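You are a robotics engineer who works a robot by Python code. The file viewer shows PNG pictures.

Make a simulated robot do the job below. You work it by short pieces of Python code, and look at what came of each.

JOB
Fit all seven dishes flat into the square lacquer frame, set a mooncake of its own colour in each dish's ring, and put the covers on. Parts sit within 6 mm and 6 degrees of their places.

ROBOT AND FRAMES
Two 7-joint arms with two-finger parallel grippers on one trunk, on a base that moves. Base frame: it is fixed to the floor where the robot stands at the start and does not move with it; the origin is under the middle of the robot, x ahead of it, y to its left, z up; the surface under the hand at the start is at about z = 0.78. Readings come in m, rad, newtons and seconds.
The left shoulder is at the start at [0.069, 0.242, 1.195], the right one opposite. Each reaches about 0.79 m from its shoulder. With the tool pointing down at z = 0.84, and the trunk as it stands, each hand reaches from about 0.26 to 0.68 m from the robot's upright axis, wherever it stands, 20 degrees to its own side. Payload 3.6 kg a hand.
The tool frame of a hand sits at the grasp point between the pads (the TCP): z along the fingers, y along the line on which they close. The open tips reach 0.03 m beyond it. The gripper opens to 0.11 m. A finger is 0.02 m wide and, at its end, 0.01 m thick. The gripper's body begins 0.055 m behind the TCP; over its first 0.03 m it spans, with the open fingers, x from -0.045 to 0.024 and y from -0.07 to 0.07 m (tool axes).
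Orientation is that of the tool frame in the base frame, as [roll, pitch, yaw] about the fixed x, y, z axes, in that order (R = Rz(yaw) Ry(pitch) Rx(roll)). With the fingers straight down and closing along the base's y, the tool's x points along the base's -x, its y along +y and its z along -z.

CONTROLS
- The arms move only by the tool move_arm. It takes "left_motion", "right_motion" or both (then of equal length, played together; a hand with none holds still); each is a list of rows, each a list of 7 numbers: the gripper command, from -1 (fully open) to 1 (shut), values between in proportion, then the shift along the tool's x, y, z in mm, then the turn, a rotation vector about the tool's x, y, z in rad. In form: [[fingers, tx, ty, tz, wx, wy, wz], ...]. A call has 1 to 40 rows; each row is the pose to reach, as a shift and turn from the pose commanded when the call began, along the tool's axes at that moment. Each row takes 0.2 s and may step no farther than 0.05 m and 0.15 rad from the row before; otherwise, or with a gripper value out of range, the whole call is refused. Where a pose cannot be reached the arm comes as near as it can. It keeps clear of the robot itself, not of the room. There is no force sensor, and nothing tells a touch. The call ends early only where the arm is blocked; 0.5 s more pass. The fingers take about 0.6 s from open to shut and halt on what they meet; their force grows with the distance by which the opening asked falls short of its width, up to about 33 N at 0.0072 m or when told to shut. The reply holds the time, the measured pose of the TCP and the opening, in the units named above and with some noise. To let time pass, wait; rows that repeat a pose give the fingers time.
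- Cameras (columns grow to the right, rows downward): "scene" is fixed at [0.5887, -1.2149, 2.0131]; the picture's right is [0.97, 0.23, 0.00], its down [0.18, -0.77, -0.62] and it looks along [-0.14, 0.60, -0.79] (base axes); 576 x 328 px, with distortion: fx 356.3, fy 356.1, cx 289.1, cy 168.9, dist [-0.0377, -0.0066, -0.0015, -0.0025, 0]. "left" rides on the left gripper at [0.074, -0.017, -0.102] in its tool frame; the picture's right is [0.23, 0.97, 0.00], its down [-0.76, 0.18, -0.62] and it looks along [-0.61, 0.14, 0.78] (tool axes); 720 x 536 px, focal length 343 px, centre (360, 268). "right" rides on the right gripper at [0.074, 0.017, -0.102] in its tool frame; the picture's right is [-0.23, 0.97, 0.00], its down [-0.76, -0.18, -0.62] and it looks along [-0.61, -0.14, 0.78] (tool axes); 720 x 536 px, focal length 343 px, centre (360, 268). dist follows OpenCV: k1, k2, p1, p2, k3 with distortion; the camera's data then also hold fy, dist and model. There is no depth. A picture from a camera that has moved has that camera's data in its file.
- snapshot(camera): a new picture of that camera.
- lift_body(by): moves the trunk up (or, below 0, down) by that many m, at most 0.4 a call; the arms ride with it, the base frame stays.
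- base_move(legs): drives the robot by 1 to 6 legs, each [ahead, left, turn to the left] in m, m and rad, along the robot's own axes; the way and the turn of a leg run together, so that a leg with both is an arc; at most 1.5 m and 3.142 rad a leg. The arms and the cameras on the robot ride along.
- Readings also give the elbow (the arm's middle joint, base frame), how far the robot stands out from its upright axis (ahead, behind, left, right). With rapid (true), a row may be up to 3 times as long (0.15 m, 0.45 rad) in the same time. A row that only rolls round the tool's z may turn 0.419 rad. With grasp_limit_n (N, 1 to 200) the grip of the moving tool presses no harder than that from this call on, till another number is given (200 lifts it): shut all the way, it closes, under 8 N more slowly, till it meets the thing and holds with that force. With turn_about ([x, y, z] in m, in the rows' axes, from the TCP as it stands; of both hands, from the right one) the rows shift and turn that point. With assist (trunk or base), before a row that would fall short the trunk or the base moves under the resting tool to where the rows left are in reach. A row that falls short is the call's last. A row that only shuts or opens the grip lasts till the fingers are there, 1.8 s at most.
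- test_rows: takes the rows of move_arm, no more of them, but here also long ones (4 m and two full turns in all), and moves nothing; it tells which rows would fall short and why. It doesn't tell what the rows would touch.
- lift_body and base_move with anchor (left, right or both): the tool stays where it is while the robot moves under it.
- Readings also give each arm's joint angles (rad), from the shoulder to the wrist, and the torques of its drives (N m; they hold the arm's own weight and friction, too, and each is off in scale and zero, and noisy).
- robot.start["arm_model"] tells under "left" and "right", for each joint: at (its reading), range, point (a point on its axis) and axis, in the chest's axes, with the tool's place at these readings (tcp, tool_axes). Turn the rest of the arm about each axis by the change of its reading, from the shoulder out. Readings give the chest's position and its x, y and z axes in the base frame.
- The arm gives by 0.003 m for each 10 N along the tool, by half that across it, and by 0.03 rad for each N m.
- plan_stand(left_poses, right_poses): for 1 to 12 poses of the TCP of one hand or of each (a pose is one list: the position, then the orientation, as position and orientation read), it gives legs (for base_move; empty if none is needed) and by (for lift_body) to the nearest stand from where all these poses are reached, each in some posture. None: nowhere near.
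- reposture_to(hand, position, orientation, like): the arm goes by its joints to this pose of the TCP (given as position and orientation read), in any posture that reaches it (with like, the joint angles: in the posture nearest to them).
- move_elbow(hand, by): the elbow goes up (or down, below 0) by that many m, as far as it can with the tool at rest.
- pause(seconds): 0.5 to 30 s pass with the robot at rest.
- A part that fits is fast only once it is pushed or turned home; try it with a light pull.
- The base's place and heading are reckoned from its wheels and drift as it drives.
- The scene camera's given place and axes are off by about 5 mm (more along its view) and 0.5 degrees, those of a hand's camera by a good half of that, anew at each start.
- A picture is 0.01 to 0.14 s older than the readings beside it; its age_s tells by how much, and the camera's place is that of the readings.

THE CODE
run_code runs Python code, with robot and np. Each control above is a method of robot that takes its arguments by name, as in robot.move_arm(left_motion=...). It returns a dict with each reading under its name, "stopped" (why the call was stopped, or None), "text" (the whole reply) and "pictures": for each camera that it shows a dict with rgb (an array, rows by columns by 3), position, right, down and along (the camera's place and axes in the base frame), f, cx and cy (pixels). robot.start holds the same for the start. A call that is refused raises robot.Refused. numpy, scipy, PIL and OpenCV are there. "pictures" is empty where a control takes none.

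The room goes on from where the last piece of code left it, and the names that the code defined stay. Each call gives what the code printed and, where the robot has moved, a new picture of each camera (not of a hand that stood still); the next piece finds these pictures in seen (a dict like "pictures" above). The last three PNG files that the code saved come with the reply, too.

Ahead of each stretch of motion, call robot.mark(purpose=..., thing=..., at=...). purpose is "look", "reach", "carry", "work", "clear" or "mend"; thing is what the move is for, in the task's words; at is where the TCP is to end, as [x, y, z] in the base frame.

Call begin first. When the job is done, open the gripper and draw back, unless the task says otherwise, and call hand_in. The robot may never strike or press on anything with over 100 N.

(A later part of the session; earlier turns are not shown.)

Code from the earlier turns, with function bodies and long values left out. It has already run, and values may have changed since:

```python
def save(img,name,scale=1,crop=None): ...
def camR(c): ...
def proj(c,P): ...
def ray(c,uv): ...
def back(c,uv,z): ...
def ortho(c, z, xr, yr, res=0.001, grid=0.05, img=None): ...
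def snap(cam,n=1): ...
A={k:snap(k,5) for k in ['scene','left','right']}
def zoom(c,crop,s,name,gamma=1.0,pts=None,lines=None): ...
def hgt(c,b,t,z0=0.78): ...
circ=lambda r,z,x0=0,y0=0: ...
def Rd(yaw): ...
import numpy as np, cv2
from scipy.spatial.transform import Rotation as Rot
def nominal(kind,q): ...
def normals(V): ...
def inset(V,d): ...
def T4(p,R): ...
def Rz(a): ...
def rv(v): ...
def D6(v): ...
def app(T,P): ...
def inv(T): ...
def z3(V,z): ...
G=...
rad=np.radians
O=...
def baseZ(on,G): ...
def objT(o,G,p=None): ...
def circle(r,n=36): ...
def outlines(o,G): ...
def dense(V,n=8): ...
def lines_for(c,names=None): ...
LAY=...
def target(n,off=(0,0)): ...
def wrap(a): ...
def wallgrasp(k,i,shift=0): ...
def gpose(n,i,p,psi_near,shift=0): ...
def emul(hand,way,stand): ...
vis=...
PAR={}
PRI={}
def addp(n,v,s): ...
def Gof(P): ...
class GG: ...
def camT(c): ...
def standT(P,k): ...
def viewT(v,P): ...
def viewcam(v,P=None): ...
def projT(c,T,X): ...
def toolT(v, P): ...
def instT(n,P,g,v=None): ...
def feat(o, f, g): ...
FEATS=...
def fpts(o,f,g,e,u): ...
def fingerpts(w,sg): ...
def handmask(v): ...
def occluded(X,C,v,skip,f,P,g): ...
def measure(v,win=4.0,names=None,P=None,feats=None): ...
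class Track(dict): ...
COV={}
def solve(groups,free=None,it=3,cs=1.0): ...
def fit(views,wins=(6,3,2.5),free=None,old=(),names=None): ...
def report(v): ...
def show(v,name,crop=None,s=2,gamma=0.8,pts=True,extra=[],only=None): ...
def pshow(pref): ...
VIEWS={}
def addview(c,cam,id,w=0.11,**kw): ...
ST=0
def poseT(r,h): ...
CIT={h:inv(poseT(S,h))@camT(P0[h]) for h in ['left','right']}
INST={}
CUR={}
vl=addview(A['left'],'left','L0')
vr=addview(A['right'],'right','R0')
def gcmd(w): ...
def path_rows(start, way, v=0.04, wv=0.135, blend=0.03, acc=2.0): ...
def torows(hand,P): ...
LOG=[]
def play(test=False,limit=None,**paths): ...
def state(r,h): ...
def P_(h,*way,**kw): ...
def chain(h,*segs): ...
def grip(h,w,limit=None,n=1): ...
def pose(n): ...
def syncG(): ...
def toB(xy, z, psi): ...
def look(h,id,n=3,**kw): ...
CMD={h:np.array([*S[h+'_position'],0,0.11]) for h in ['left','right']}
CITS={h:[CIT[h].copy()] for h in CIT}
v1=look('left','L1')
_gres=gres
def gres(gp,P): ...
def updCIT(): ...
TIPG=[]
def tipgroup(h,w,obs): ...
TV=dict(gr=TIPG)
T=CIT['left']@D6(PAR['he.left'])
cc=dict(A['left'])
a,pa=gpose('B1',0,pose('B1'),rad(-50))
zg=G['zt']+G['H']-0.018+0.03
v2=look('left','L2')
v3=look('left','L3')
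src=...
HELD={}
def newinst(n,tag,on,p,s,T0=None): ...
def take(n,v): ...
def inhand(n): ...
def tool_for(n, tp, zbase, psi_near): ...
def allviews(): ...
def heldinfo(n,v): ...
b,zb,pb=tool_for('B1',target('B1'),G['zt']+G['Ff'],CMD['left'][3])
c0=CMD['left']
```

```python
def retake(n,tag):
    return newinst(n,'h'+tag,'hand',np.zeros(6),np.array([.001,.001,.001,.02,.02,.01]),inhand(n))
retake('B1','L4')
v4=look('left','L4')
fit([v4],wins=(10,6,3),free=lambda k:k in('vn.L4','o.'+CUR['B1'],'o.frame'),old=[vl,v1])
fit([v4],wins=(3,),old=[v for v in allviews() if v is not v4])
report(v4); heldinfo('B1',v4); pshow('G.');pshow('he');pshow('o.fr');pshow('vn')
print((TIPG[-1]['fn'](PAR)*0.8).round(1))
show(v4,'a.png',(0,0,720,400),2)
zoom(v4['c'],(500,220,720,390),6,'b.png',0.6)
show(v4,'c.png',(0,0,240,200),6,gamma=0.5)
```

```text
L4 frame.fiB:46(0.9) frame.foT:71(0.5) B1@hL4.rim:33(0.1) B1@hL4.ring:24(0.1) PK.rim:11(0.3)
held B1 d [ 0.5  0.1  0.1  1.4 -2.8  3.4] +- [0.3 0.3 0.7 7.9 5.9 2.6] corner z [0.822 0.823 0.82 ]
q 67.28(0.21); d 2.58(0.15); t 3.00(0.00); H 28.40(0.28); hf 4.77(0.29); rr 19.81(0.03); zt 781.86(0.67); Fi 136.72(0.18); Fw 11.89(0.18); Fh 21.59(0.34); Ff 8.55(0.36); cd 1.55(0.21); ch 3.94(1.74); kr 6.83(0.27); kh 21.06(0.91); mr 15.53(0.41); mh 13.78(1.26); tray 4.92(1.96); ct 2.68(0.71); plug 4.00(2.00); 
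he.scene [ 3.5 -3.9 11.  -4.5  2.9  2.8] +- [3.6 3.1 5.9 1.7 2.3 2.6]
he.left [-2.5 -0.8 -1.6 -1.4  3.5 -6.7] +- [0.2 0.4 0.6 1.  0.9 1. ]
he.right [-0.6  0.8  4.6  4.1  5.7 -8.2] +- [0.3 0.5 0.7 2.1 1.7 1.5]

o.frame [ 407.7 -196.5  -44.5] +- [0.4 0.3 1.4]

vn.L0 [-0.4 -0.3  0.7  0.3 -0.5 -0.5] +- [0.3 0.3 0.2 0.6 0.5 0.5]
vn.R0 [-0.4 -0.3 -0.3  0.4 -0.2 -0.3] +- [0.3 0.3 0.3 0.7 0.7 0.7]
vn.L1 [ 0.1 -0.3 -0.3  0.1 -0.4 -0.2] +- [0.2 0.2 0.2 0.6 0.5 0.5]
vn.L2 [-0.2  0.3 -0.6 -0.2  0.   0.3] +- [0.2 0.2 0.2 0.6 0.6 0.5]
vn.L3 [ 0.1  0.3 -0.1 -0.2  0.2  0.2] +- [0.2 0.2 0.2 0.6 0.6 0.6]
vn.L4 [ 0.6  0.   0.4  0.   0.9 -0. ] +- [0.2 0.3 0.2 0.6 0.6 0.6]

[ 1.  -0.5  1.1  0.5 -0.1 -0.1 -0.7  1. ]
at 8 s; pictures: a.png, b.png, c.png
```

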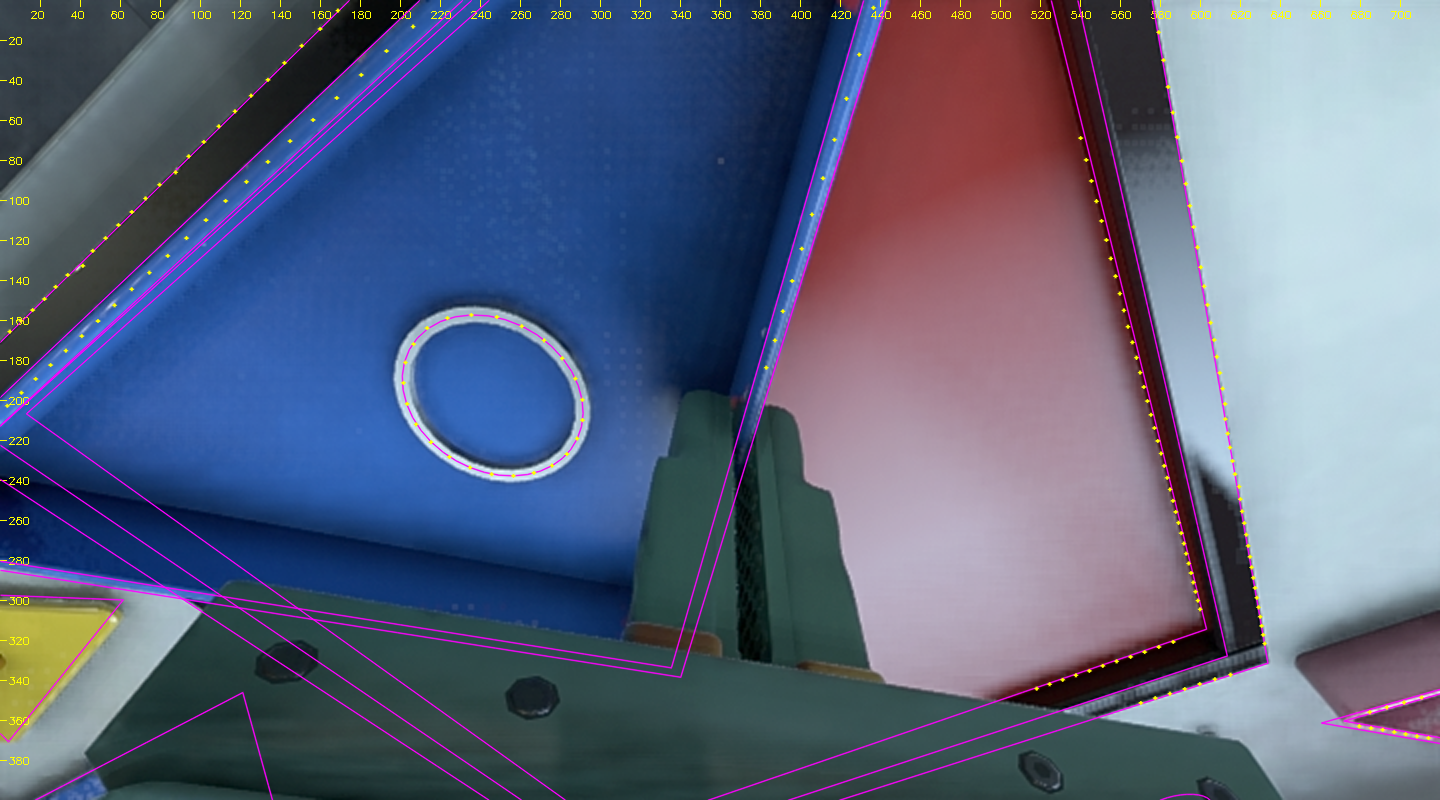

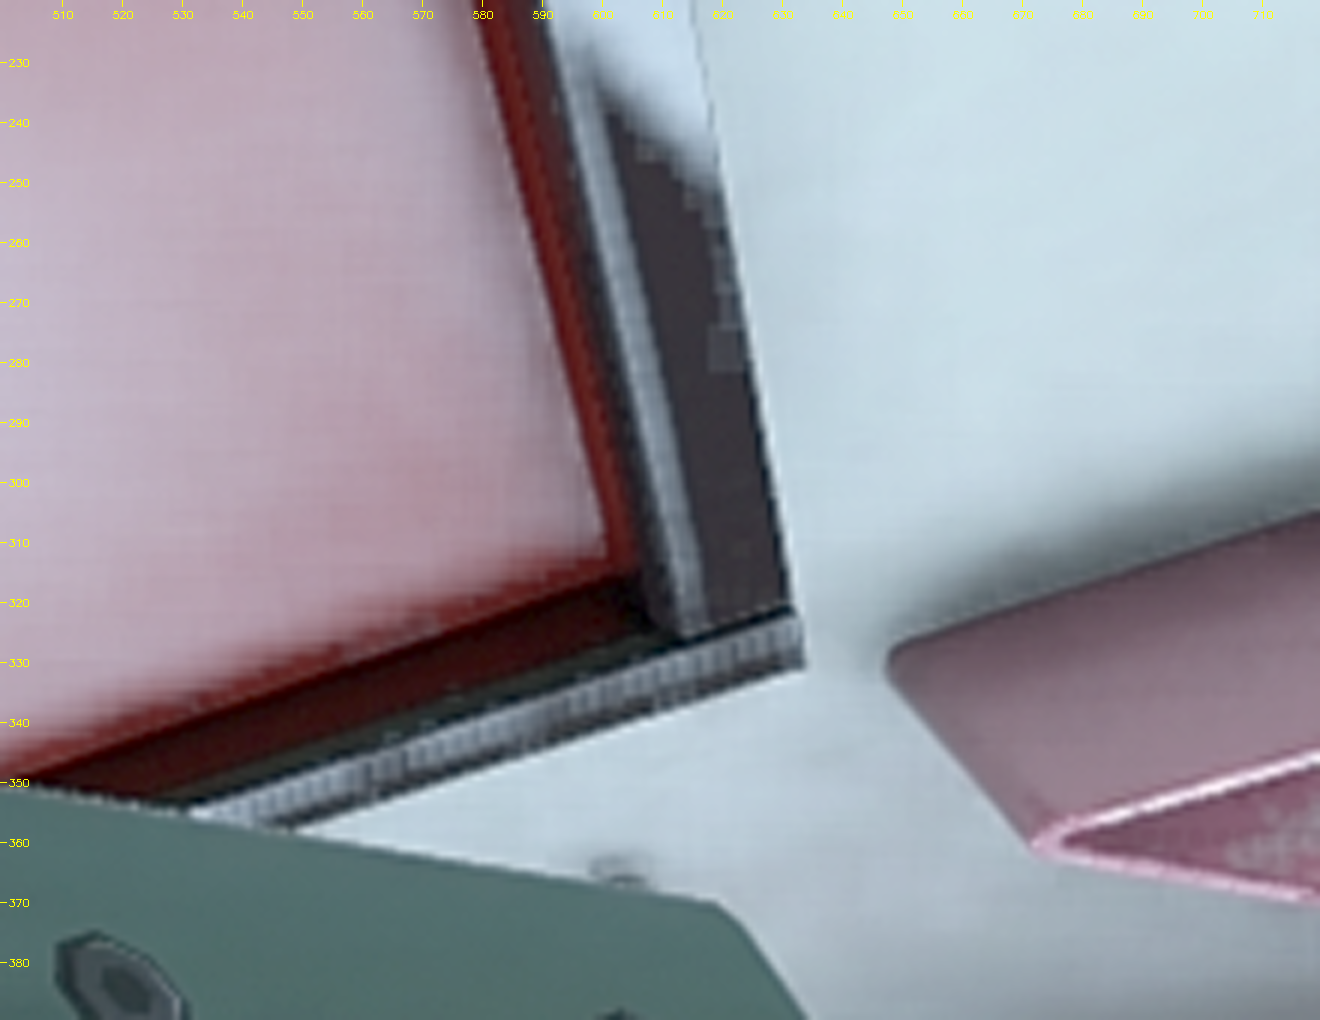

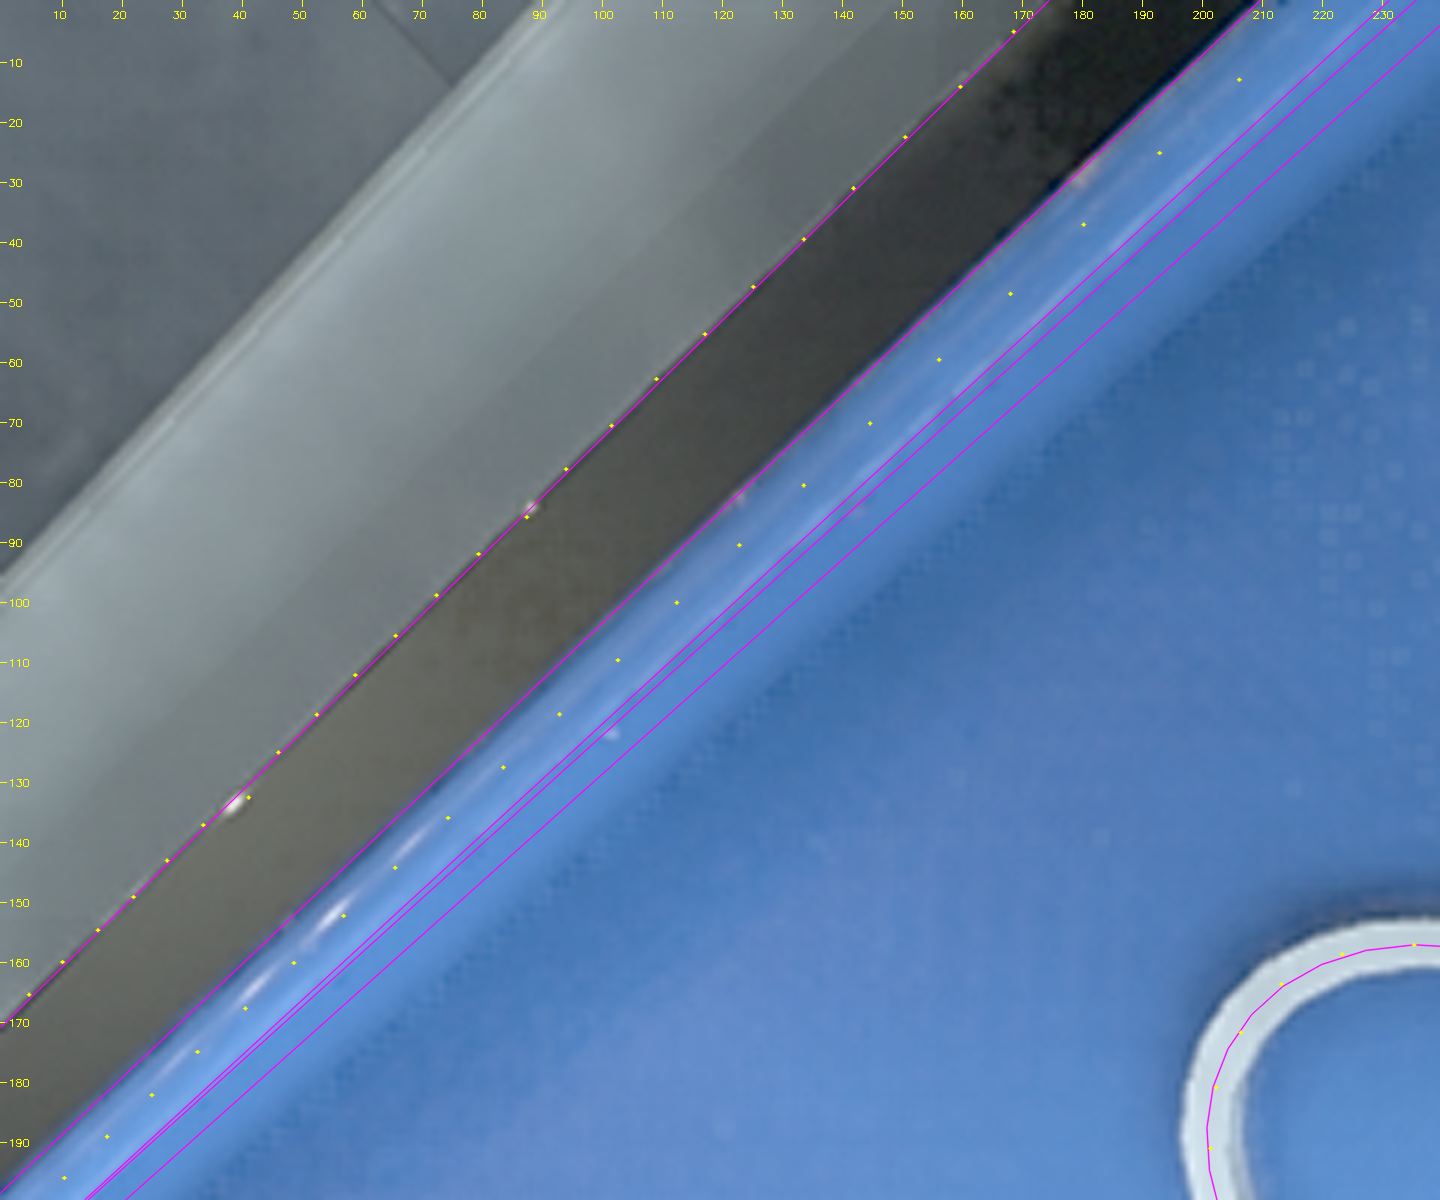

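```python
MAN=[]
def manual(v,n,fn_pt,uv,s=0.7):
    def fn(P):
        g=GG(P); X=app(instT(n,P,g,v),np.array([fn_pt(g)]))
        return ((projT(v['c'],viewT(v,P),X)-uv)/s).ravel()
    TIPG.append(dict(fn=fn)); return fn
FEATS['frame']=['fiT','foT','foB']
f1=manual(v4,'frame',lambda g:[g['Fi'],g['Fi'],g['Ff']],(605.8,315.3),0.5)
f2=manual(vl,'frame',lambda g:[g['Fi'],-g['Fi'],g['Ff']],(91.3,172.3),0.5)
vv=[v for v in allviews() if v is not TV]
fit(vv,wins=(3,3),old=[TV]); pshow('G.');pshow('o.fr'); print(f1(PAR)/2,f2(PAR)/2)
syncG()
QL=0.0682
def target(n,off=(0,0)):
    f=pose('frame'); (a,b),y=LAY[n]
    xy=np.array(f[:2])+Rz(f[2])[:2,:2]@(np.array([a,b])*QL+off)
    return np.array([xy[0],xy[1],f[2]+rad(y)])
def planar(T): return np.array([T[0,3],T[1,3],np.arctan2(T[1,0],T[0,0])])
def delta(n,v,tp,zbase):
    # command that brings the held thing from where this view saw it to tp
    T=instT(CUR[n],PAR,Gof(PAR),v); cur=planar(T); dy=wrap(tp[2]-cur[2]) if O[n]['k']!='C' else 0
    Ts=standT(PAR,ST); c=v['cmd']; cw=app(Ts,c[:3]); 
    p=np.array([tp[0],tp[1],zbase])+Rz(dy)@(cw-T[:3,3])
    out=np.array([*app(inv(Ts),p),c[3]+dy,c[4]])
    print('shift mm',((out[:3]-c[:3])*1000).round(1),'turn deg %.2f'%np.degrees(dy)); return out
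heldinfo('B1',v4)
e=delta('B1',v4,target('B1'),G['zt']+G['Ff'])
show(v4,'a.png',(500,220,720,390),6)
```

```text
q 67.34(0.21); d 2.58(0.15); t 3.00(0.00); H 28.84(0.28); hf 5.16(0.29); rr 19.83(0.03); zt 781.33(0.68); Fi 137.47(0.21); Fw 11.17(0.19); Fh 22.18(0.35); Ff 10.36(0.47); cd 1.53(0.21); ch 3.46(1.75); kr 6.77(0.27); kh 21.53(0.93); mr 15.55(0.41); mh 13.83(1.26); tray 4.95(1.96); ct 2.39(0.71); plug 4.00(2.00); 
o.frame [ 407.2 -197.   -45.3] +- [0.4 0.3 1.5]

[-0.37519521 -0.19796272] [-0.29402551  0.05330097]
held B1 d [ 0.5 -0.  -0.2  1.3 -2.4  2.1] +- [0.3 0.3 0.7 7.9 5.9 2.6] corner z [0.8219 0.8228 0.82  ]
shift mm [ -1.2   0.8 -29.9] turn deg -0.13
at 8 s; pictures: a.png
```

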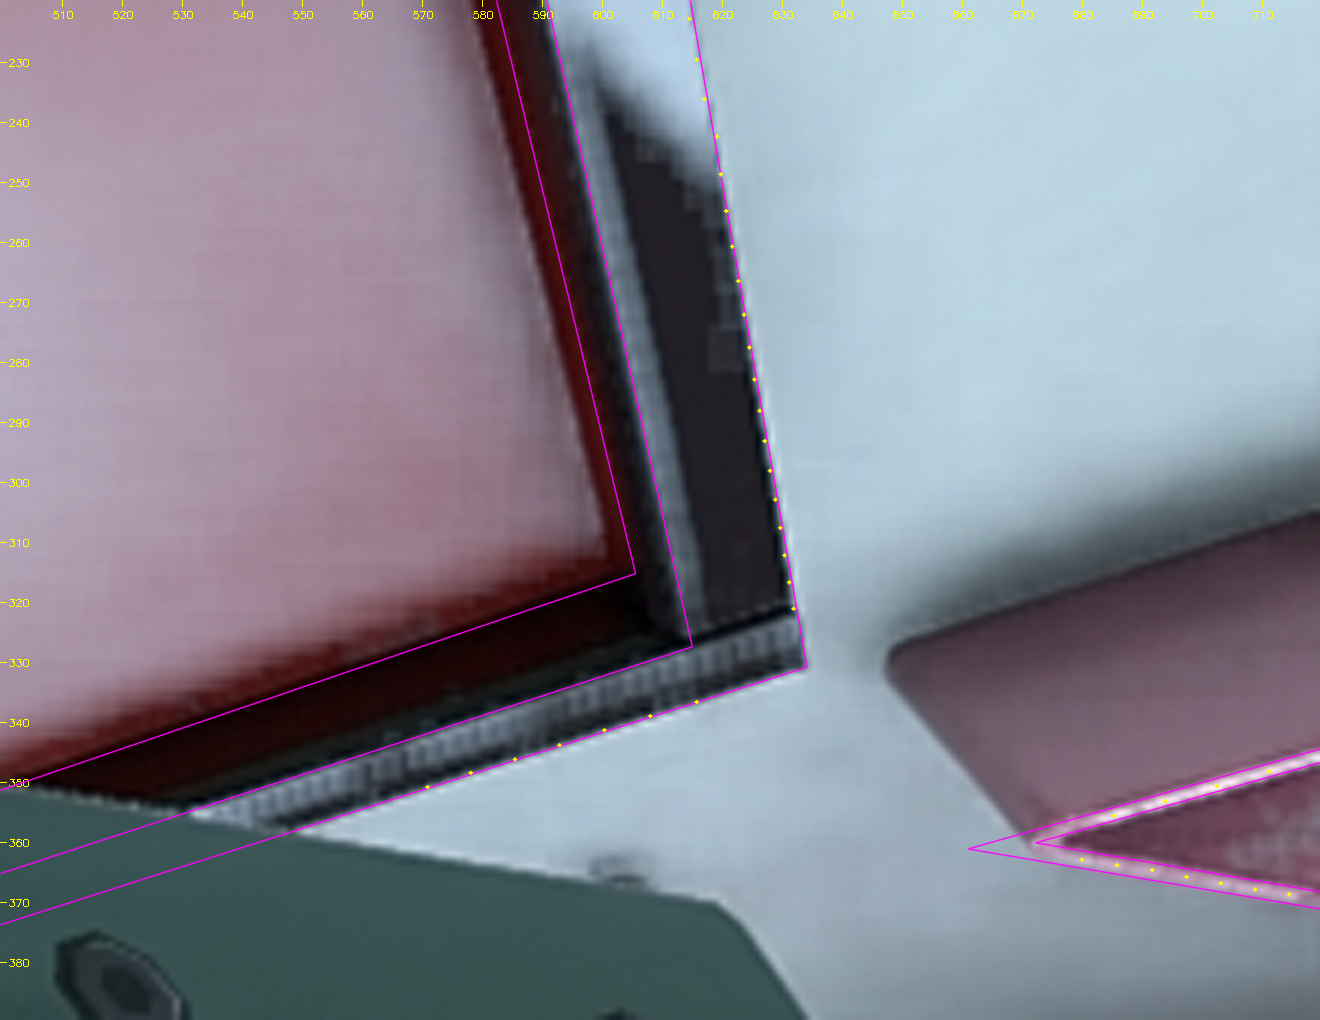

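```python
def infr(p):
    f=pose('frame'); return np.r_[Rz(-f[2])[:2,:2]@(np.array(p[:2])-f[:2])*1000,np.degrees(wrap(p[2]-f[2]))]
def quick(v,n=None,wins=(8,5,3),full=True):
    fr={'vn.'+v['id']}|({'o.'+CUR[n]} if n else set())
    fit([v],wins=wins,free=lambda k:k in fr)
    if full: fit([v],wins=(3,),old=[x for x in allviews() if x is not v])
    report(v); syncG(); print('vn',(PAR['vn.'+v['id']]*1000).round(1))
robot.mark(purpose='carry',thing='near blue dish',at=[float(x) for x in e[:3]])
m=e.copy(); m[2]=0.848
r=play(left=P_('left',m,e,v=0.01,blend=0.005))
retake('B1','L5'); v5=look('left','L5'); quick(v5,'B1'); T=heldinfo('B1',v5)
print(infr(planar(T)).round(1),infr(target('B1')).round(1),'floor',G['zt']+G['Ff']); print(r['left_joint torques'],LOG[-2]['left_joint torques'])
show(v5,'a.png',(0,0,720,400),2,gamma=0.6)
```

```text
left t=9.3 cmd [ 0.3626 -0.152   0.8321] -48.0 err mm [-0.7 -0.9  2.1] mrad [-0.  3.  7.] w 0.0032 q [ 1.37 -0.28 -1.78  1.26  1.78 -1.64  1.26] elb [0.34 0.13 1.09]
L5 frame.foT:57(0.3) B1@hL5.rim:33(0.1) B1@hL5.ring:24(0.1)
vn [-0.1  0.1  0.2 -0.1 -0.1 -0.1]
held B1 d [ 0.  -0.   0.1  0.7  1.7 -0.8] +- [0.3 0.3 0.6 7.9 5.9 2.6] corner z [0.7936 0.7945 0.7937]
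[-78.5  -0.1   0.2] [-79.9  -0.    0. ] floor 0.7916800712071617
[8.72, -4.54, 5.02, 1.98, 0.28, 0.45, -0.07] [11.97, -3.14, 7.06, 1.72, 0.25, 0.21, -0.06]
at 9 s; pictures: scene, left, a.png
```

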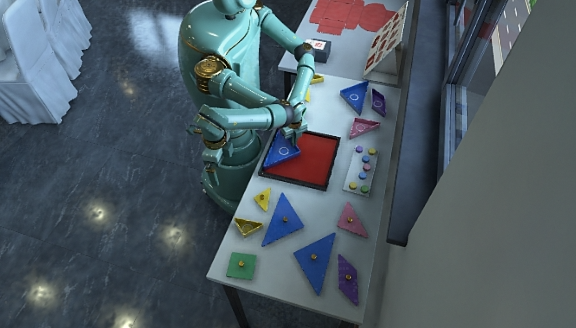

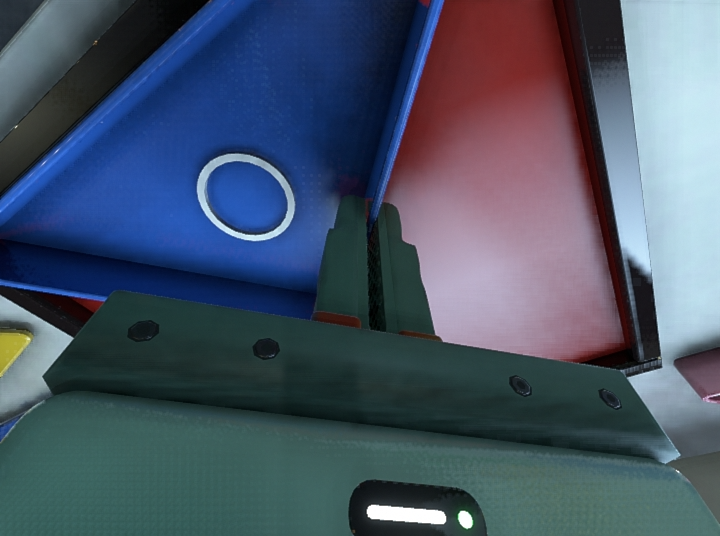

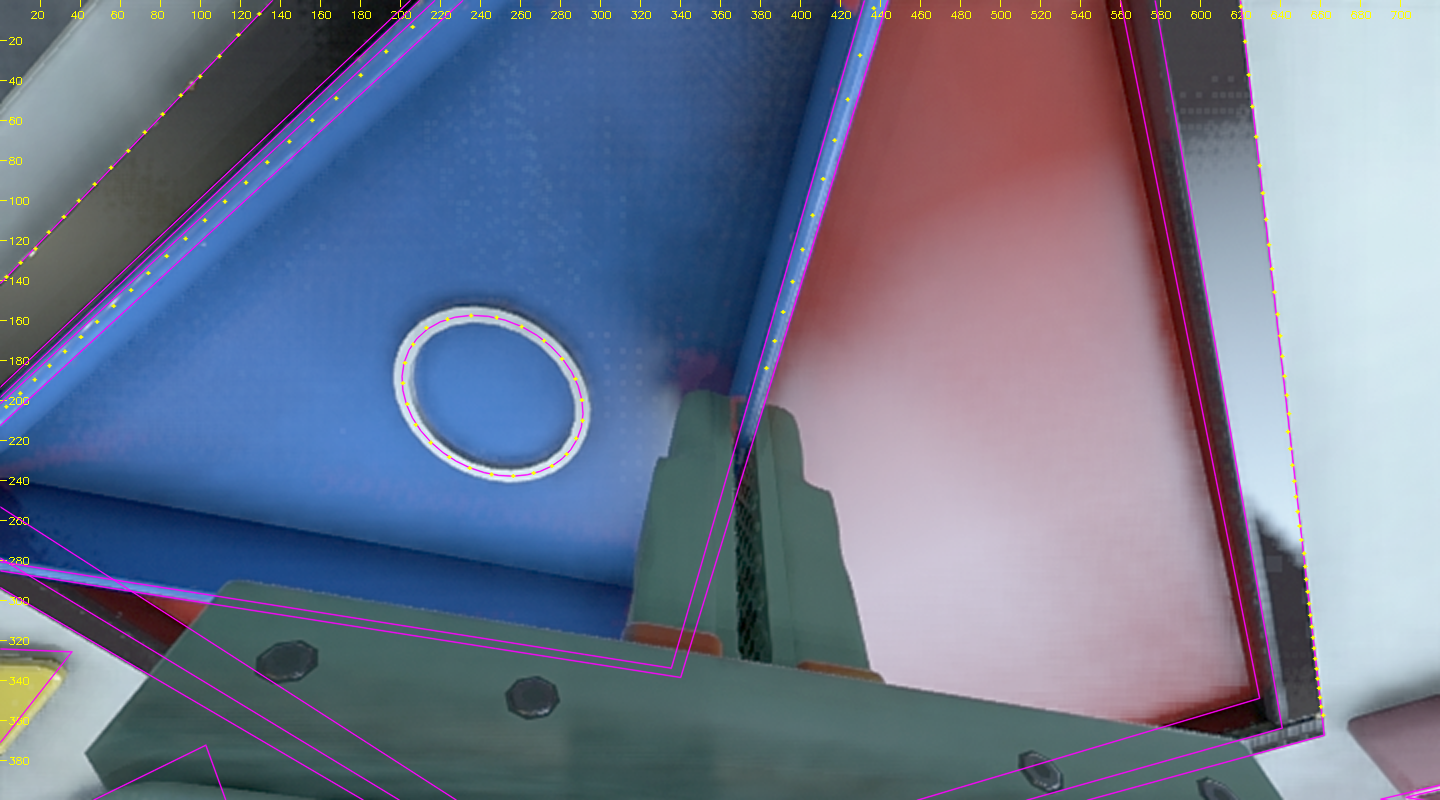

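```python
for x in LOG: print(x['time'],x['left_joint torques'])
e=CMD['left'].copy(); e[0]-=0.0016; e[2]+=0.001
r=play(left=[e])
def putdown(n,v,on='frame',p=None):
    T=instT(CUR[n],PAR,Gof(PAR),v); HELD.pop(v['cam'],None)
    pl=planar(T) if p is None else p
    if O[n]['k']=='C': pl[2]=0
    return newinst(n,'p'+v['id'],on,pl,np.array([.003,.003,.03 if O[n]['k']!='C' else 1e-6]))
robot.mark(purpose='clear',thing='near blue dish',at=[float(e[0]),float(e[1]),0.88])
r=grip('left',0.024)
putdown('B1',v5,p=target('B1'))
PRI['G.Ff']=(np.array([0.012]),np.array([0.0007])); PAR['G.Ff'][0]=0.012
v6=look('left','L6'); quick(v6,'B1'); print(infr(pose('B1')).round(1)); pshow('G.')
a,pa=gpose('GR',0,pose('GR'),rad(-6)); print(a,np.degrees(pa))
robot.mark(purpose='reach',thing='green dish',at=[*map(float,a),0.822])
p=P_('left',[e[0],e[1],0.895,e[3],0.024],[*a,0.895,pa,0.026],[*a,0.875,pa,0.026],blend=0.025)
print(play(test=True,left=p))
r=play(left=p)
v7=look('left','L7'); quick(v7,'GR'); pshow('o.GR'); pshow('he.l')
show(v6,'a.png',gamma=0.7);show(v7,'b.png')
```

```text
3.1 [13.87, 0.07, 6.43, 1.54, 0.1, 0.03, -0.04]
4.4 [13.18, -0.88, 6.99, 1.67, 0.03, 0.12, -0.12]
5.0 [13.14, -0.29, 6.11, 1.35, 0.34, 0.0, -0.02]
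8.1 [11.97, -3.14, 7.06, 1.72, 0.25, 0.21, -0.06]
9.3 [8.72, -4.54, 5.02, 1.98, 0.28, 0.45, -0.07]
left t=10.0 cmd [ 0.361  -0.152   0.8331] -48.0 err mm [0.8 0.8 0.9] mrad [1. 2. 7.] w 0.0032 q [ 1.37 -0.27 -1.78  1.27  1.78 -1.64  1.27] elb [0.34 0.13 1.09]
left t=10.5 cmd [ 0.361  -0.152   0.8331] -48.0 err mm [-1.2 -0.7  0.8] mrad [ 3.  5. -1.] w 0.024 q [ 1.37 -0.28 -1.78  1.27  1.78 -1.64  1.26] elb [0.34 0.13 1.09]
L6 frame.foT:58(0.2) B1@pL5.rim:46(0.2) B1@pL5.ring:17(0.1)
vn [ 0.  -0.2  0.6  0.1  0.2  0.1]
[-79.8  -0.2   0.1]
q 67.32(0.21); d 2.59(0.15); t 3.00(0.00); H 29.14(0.26); hf 5.49(0.27); rr 19.82(0.03); zt 781.42(0.58); Fi 137.17(0.19); Fw 11.22(0.19); Fh 22.67(0.33); Ff 11.98(0.28); cd 1.51(0.20); ch 3.45(1.74); kr 6.77(0.27); kh 21.53(0.93); mr 15.55(0.41); mh 13.83(1.26); tray 4.95(1.96); ct 2.37(0.71); plug 4.00(2.00); 
[0.3264844  0.09859151] -6.168134412839202
every row is in reach
left t=13.0 cmd [0.3265 0.0986 0.875 ] -6.2 err mm [-2.   0.   1.8] mrad [-3. -1.  3.] w 0.0253 q [ 1.55  0.53 -1.9   2.22  1.68 -1.59  2.12] elb [0.35 0.38 1.14]
L7 frame.fiT:25(0.1) frame.foB:31(0.1) GR.rim:44(0.4) GR.ring:24(0.2) YL.rim:15(0.2) cYL.covT:33(0.1) cYL.covB:13(0.1) cYL.knobT:6(0.6) cYL.knobB:6(0.5)
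vn [-0.7 -0.  -0.6  0.1 -1.1 -0.3]
o.GR [ 321.4   54.3 -107.4] +- [0.3 0.2 2.8]

he.left [-2.3 -0.6 -2.3 -1.   1.8 -4.7] +- [0.2 0.4 0.5 0.9 0.9 0.9]
at 13 s; pictures: scene, left, a.png, b.png
```

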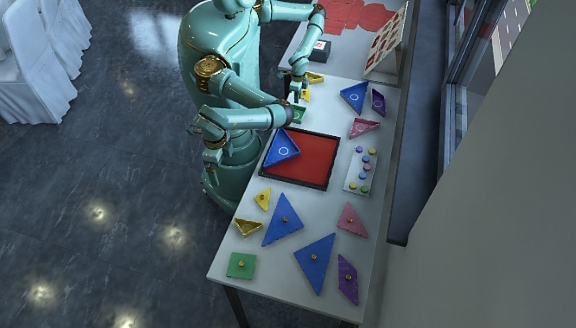

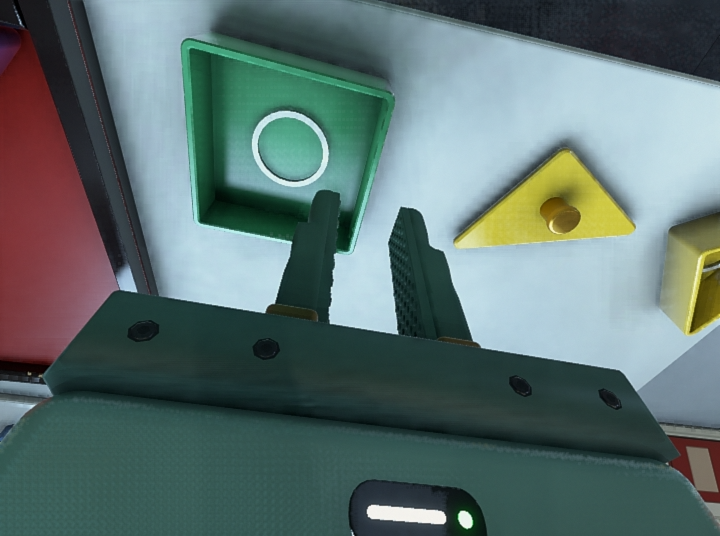

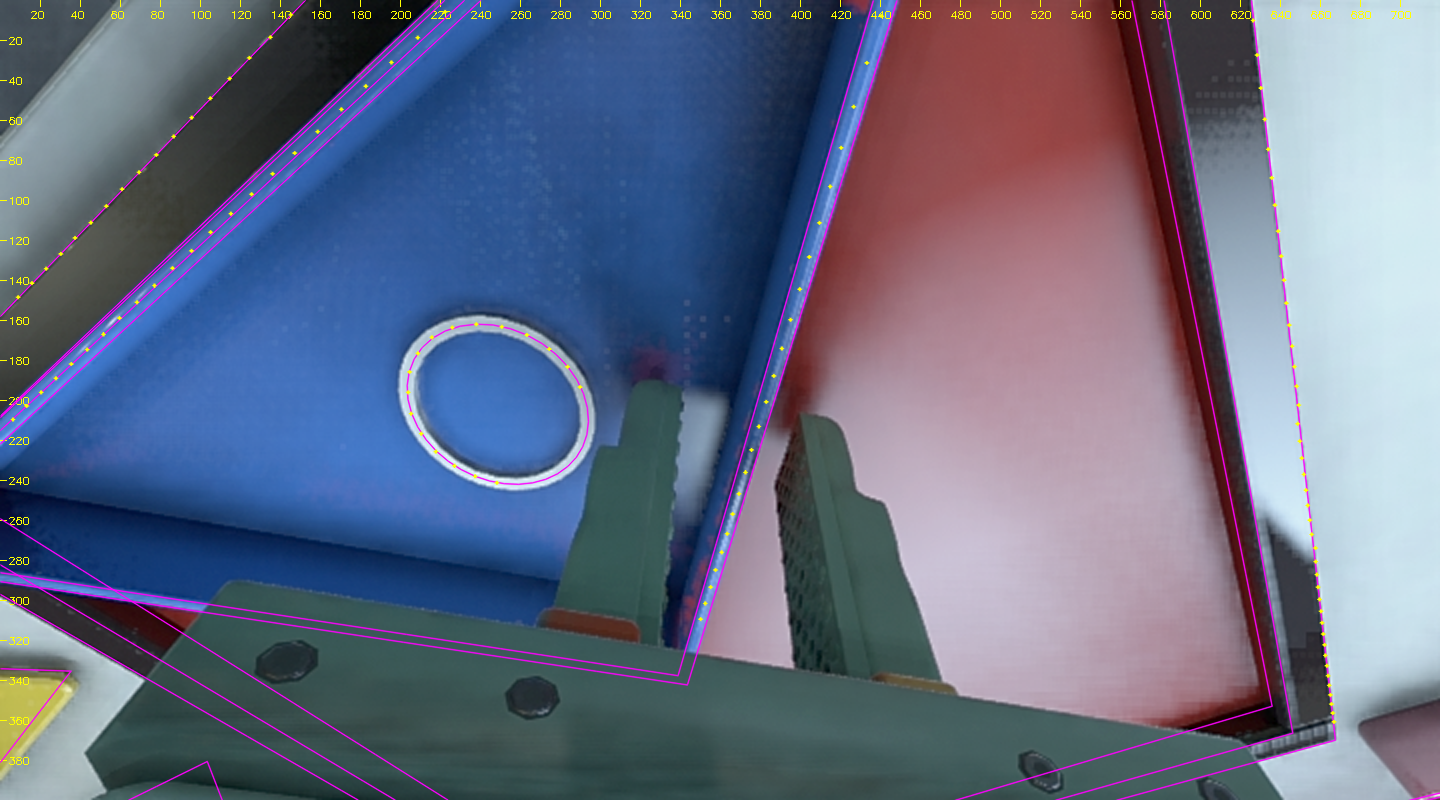

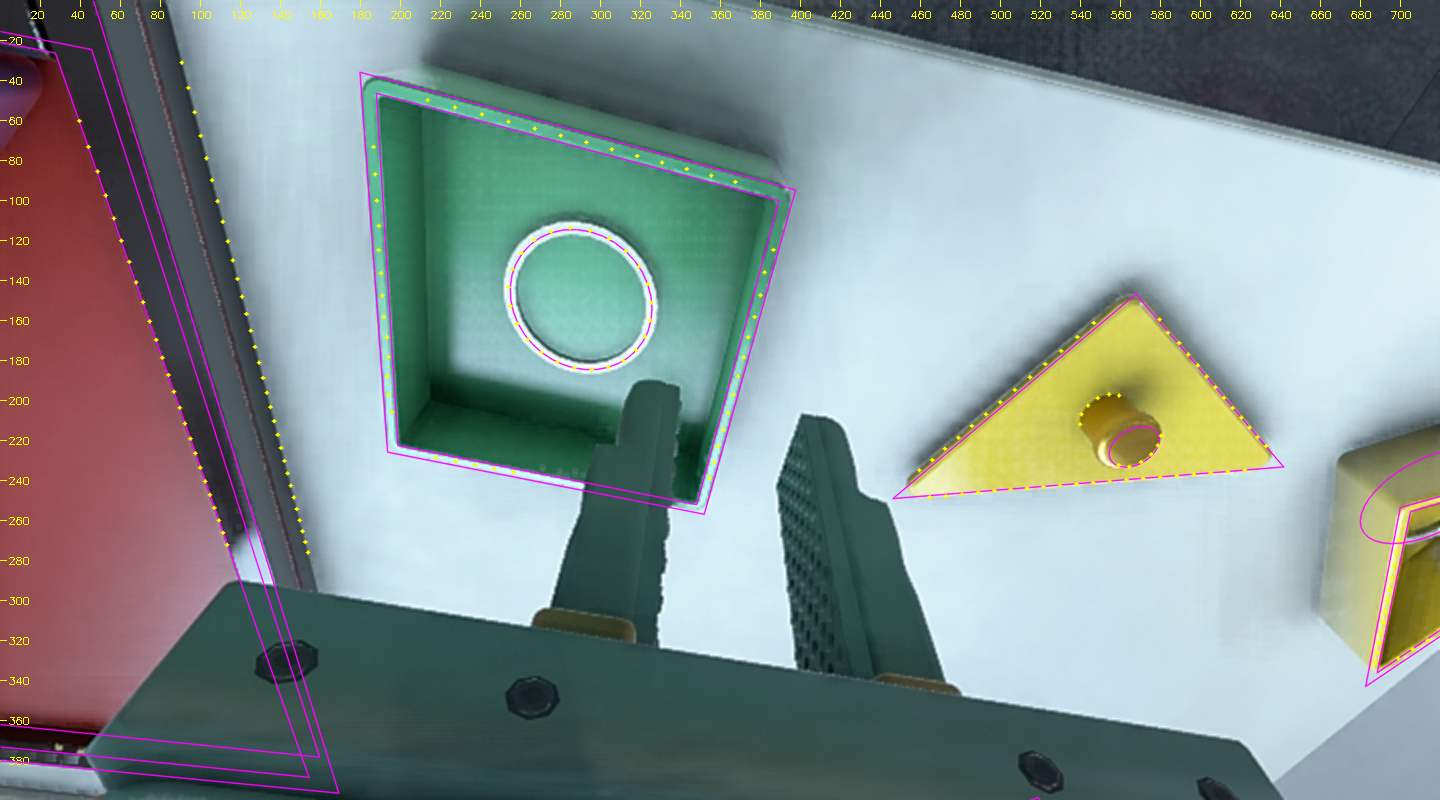

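```python
NV=[7]
def nid(h): NV[0]+=1; return h[0].upper()+str(NV[0])
def tooldelta(v,xy,z,psi,w,gain=1.0):
    T=toolT(v,PAR); M=T[:3,:3]@Rd(0).as_matrix().T; y=np.arctan2(M[1,0],M[0,0]); c=v['cmd']
    tip=app(T,[0,0,0.02])+[0,0,0.02]
    d=standT(PAR,ST)[:3,:3].T@(np.array([xy[0],xy[1],z])-tip)
    fb=np.array([*(c[:3]+d),c[3]+wrap(psi-y)]); ff=np.array(toB(xy,z,psi)); ff[3]=fb[3]+wrap(ff[3]-fb[3])
    out=np.r_[ff+(fb-ff)*gain,w]; print('tool shift',((out[:3]-c[:3])*1000).round(1),'%.2f'%np.degrees(out[3]-c[3]),'servo part',((fb-ff)*1000).round(1)); return out
def fl(a): return [float(x) for x in a[:3]]
def pick_dish(n,h,i,v,depth,thing,shift=0):
    syncG(); a,pa=gpose(n,i,pose(n),CMD[h][3]+PAR['st%d'%ST][2],shift)
    e=tooldelta(v,a,G['zt']+G['H']-depth+0.03,pa,CMD[h][4],0.7); m=e.copy(); m[2]+=0.03
    robot.mark(purpose='reach',thing=thing,at=fl(e))
    play(**{h:P_(h,m,e,v=0.022,blend=0.01)}); grip(h,0.0)
    w=look(h,nid(h)); take(n,w); w['inst']=list(CUR.values()); quick(w,n,full=False); heldinfo(n,w); return w
def carry(n,h,thing,off=(0,0),zc=0.848,zh=0.832,via=[],turn=None):
    syncG(); c0=CMD[h].copy(); sy=PAR['st%d'%ST][2]
    Th=inhand(n); M=Rd(0).as_matrix()@Th[:3,:3]; tp=target(n,off)
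    b,zb,pb=tool_for(n,tp,zh,c0[3]+sy+(turn or 0)); e=np.r_[toB(b,zb,pb),0]; up=c0.copy(); up[2]=e[2]+zc-zh; ov=e.copy(); ov[2]=up[2]
    p=P_(h,up,*via,ov,e,v=0.038,blend=0.02); t=play(test=True,**{h:p})
    if 'every row' not in t: print(t); raise RuntimeError('reach')
    robot.mark(purpose='carry',thing=thing,at=fl(e-[0,0,zh-G['zt']-G['Ff'],0,0]))
    play(**{h:p}); i=nid(h); retake(n,i); w=look(h,i); quick(w,n); T=heldinfo(n,w)
    print('at',infr(planar(T)).round(1),'target',infr(target(n)).round(1)); return w
v8=pick_dish('GR','left',0,v7,0.017,'green dish')
v9=carry('GR','left','green dish',off=(0.003,0))
show(v9,'a.png',gamma=0.7)
zoom(v7['c'],(440,130,660,270),6,'b.png',0.9)
```

```text
tool shift [  0.7   1.6 -51.8] 0.01 servo part [ 1.3  1.6 -0.8 -0.1]
left t=14.2 cmd [0.3271 0.1002 0.8232] -6.2 err mm [-0.  -0.5  0.1] mrad [-0.  1.  2.] w 0.0253 q [ 1.41  0.53 -1.92  2.12  1.53 -1.55  2.06] elb [0.34 0.38 1.1 ]
left t=14.7 cmd [0.3271 0.1002 0.8232] -6.2 err mm [0.2 0.9 1.5] mrad [-0.  1.  2.] w 0.0028 q [ 1.42  0.53 -1.92  2.12  1.53 -1.55  2.05] elb [0.34 0.37 1.11]
L8 frame.foB:18(0.2) GR@hL8.rim:29(0.2) GR@hL8.ring:24(0.4) cYL.covT:30(0.2) cYL.covB:13(0.2) cYL.knobT:6(1.1) cYL.knobB:6(0.4)
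vn [-0.1 -0.2 -0.7  0.3 -0.1 -0.4]
held GR d [ 0.9  1.1 -1.8  1.8 -2.5  4.3] +- [ 0.2  0.1  0.3 10.1  3.8  3.7] corner z [0.7801 0.7799 0.7798 0.78  ]
left t=17.1 cmd [ 0.4464 -0.0982  0.876 ] -48.0 err mm [-0.4  0.3  1.3] mrad [0. 1. 4.] w 0.0028 q [ 1.46 -0.12 -1.67  1.24  1.88 -1.71  1.07] elb [0.37 0.18 1.12]
L9 frame.fiT:31(0.2) frame.foT:37(0.5) B1@pL5.rim:13(0.2) B1@pL5.ring:21(0.2) PK.rim:41(0.1) PK.ring:13(0.1) GR@hL9.rim:32(0.3) GR@hL9.ring:24(0.2)
vn [-0.5  0.4 -0.4 -0.6  0.   0.3]
held GR d [-0.1  0.1  0.1 -6.5 -8.   0.5] +- [0.3 0.2 0.5 9.7 4.  3.8] corner z [0.8343 0.8333 0.8335 0.8345]
at [  3.2  68.1 -44.9] target [  0.   68.2 -45. ]
at 17 s; pictures: scene, left, a.png, b.png
```

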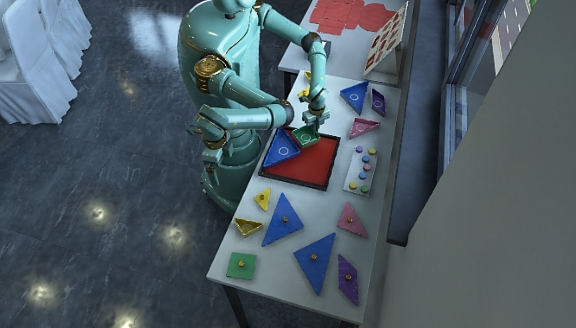

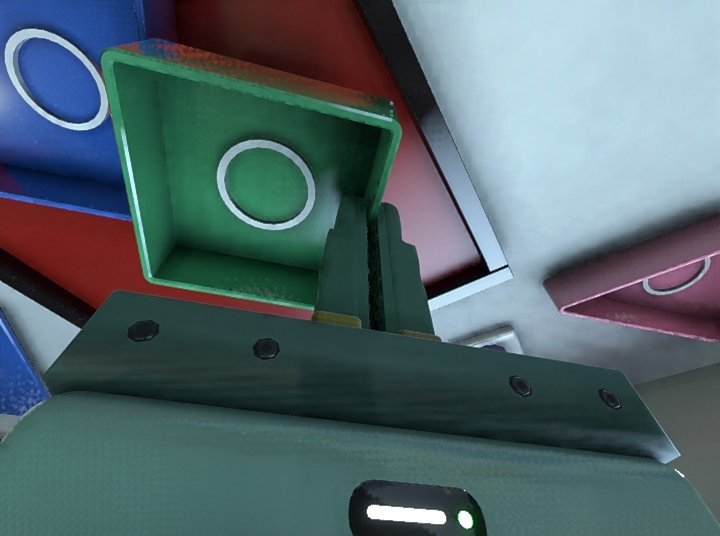

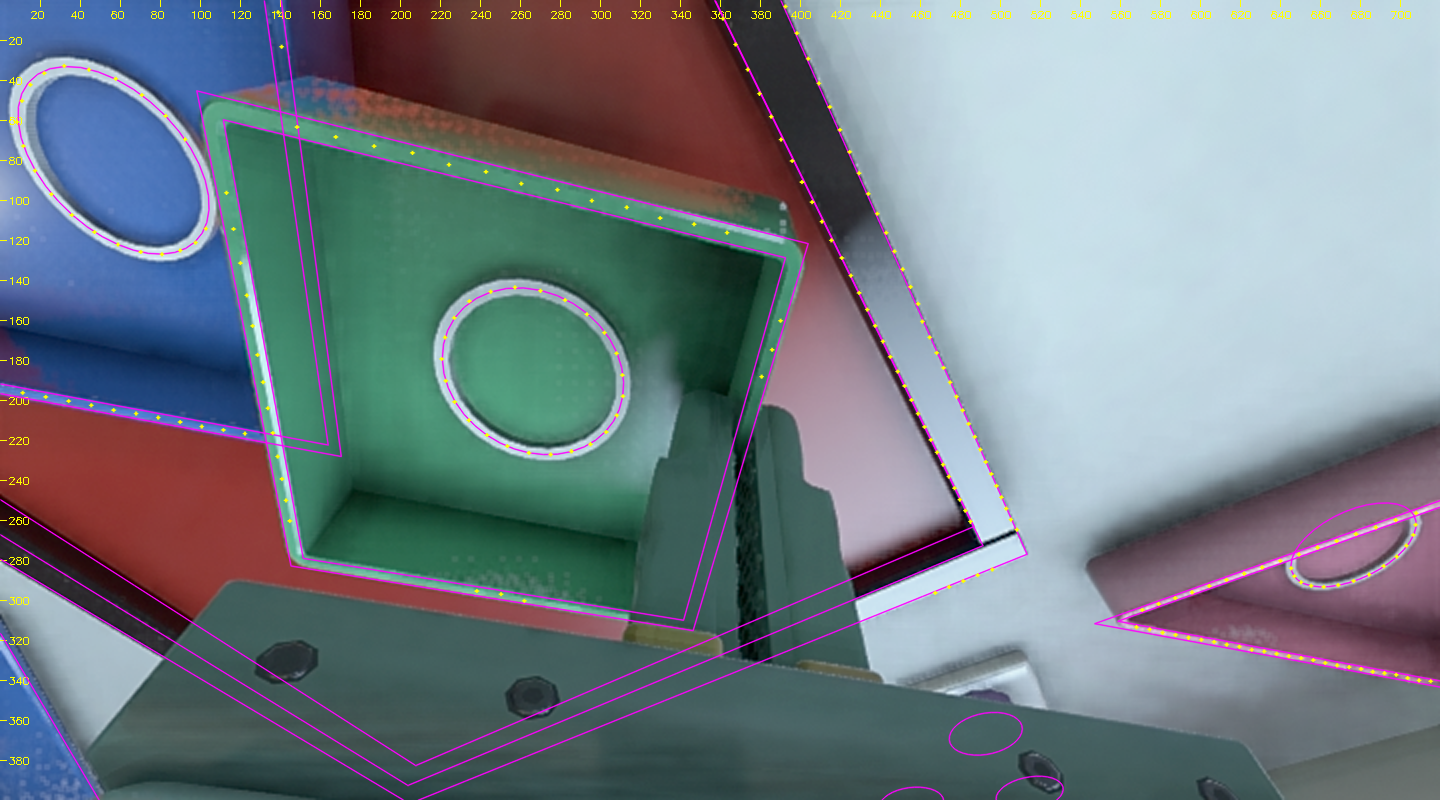

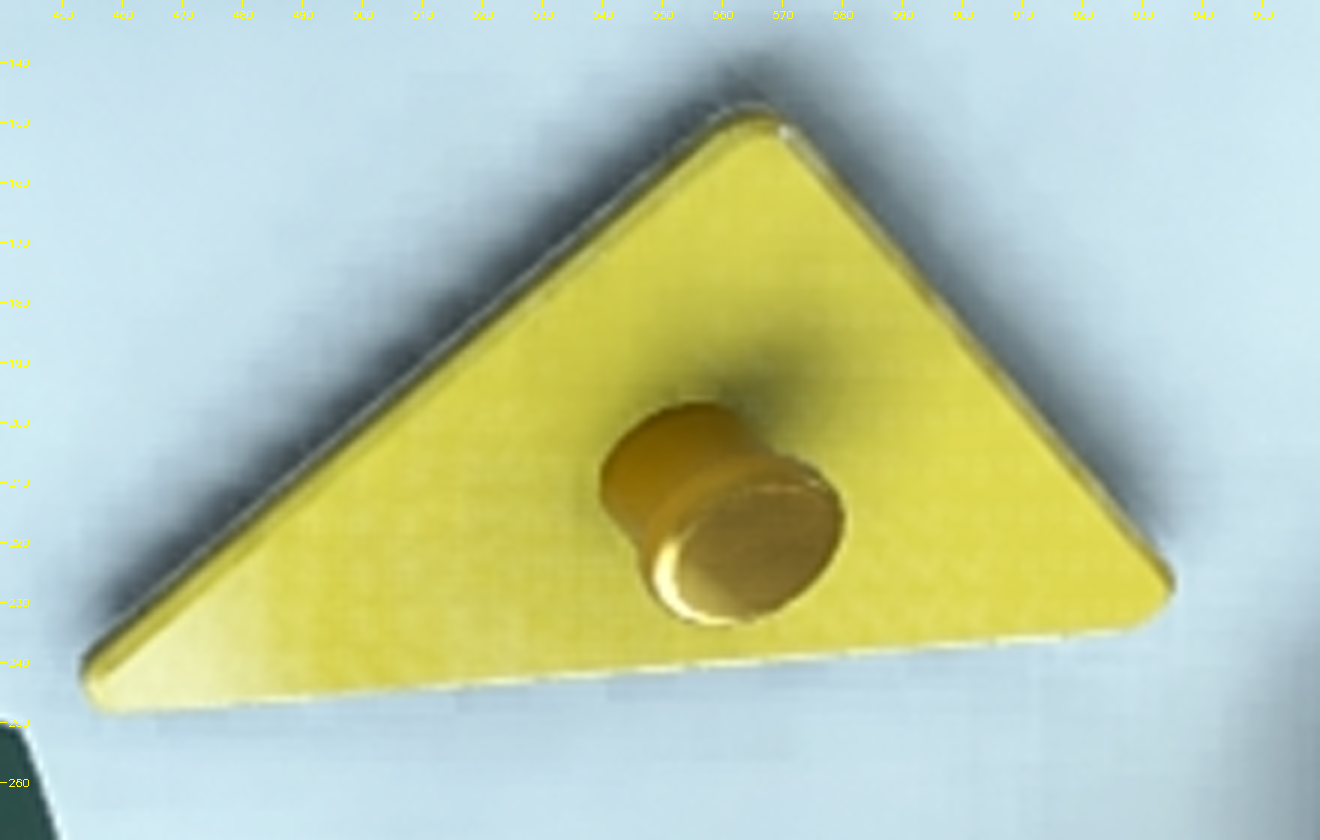

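```python
def lower(n,h,v,vg,thing,off=(0,0),toff=(0,0),zin=0.008,dz=0.0):
    syncG(); zf=G['zt']+G['Ff']
    e=delta(n,v,target(n,toff),zf); e[2]=vg['cmd'][2]+G['Ff']+dz
    o=delta(n,v,target(n,off),zf); a=o.copy(); a[2]=v['cmd'][2]-0.006; b=o.copy(); b[2]=e[2]+zin+0.008; c=e.copy(); c[2]=e[2]+zin
    robot.mark(purpose='carry',thing=thing,at=fl(e))
    r=play(**{h:P_(h,a,b,c,e,v=0.008,blend=0.003)})
    i=nid(h); retake(n,i); w=look(h,i); quick(w,n); T=heldinfo(n,w)
    print('at',infr(planar(T)).round(1),'target',infr(target(n,toff)).round(1),'torques',v['r'][h+'_joint torques'],r[h+'_joint torques']); return w
v10=lower('GR','left',v9,v8,'green dish',off=(0.002,0),zin=0.004)
show(v10,'a.png',gamma=0.7)
```

```text
shift mm [ -3.2   0.2 -40.6] turn deg -0.06
shift mm [ -1.2   0.1 -40.6] turn deg -0.06
left t=18.8 cmd [ 0.4432 -0.098   0.8352] -48.1 err mm [ 0.7 -0.4  0.3] mrad [-2.  1.  6.] w 0.0028 q [ 1.37 -0.14 -1.7   1.17  1.78 -1.64  1.02] elb [0.36 0.17 1.09]
L10 frame.fiT:31(0.2) frame.foT:35(0.3) B1@pL5.rim:17(0.2) B1@pL5.ring:11(0.8) PK.rim:11(0.1) PK.ring:4(0.4) GR@hL10.rim:32(0.2) GR@hL10.ring:24(0.2)
vn [-0.2  0.3  0.4 -0.4  0.1  0.3]
held GR d [-0.1 -0.   0.2 -2.6 -0.9 -0.1] +- [ 0.3  0.2  0.5 10.1  4.   3.8] corner z [0.7932 0.792  0.7926 0.7939]
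at [ -0.6  68.4 -44.9] target [ -0.   68.2 -45. ] torques [13.06, -2.36, 6.15, 1.13, 0.12, 0.18, -0.04] [12.91, -2.96, 5.98, 1.88, -0.04, 0.05, -0.09]
at 19 s; pictures: scene, left, a.png
```

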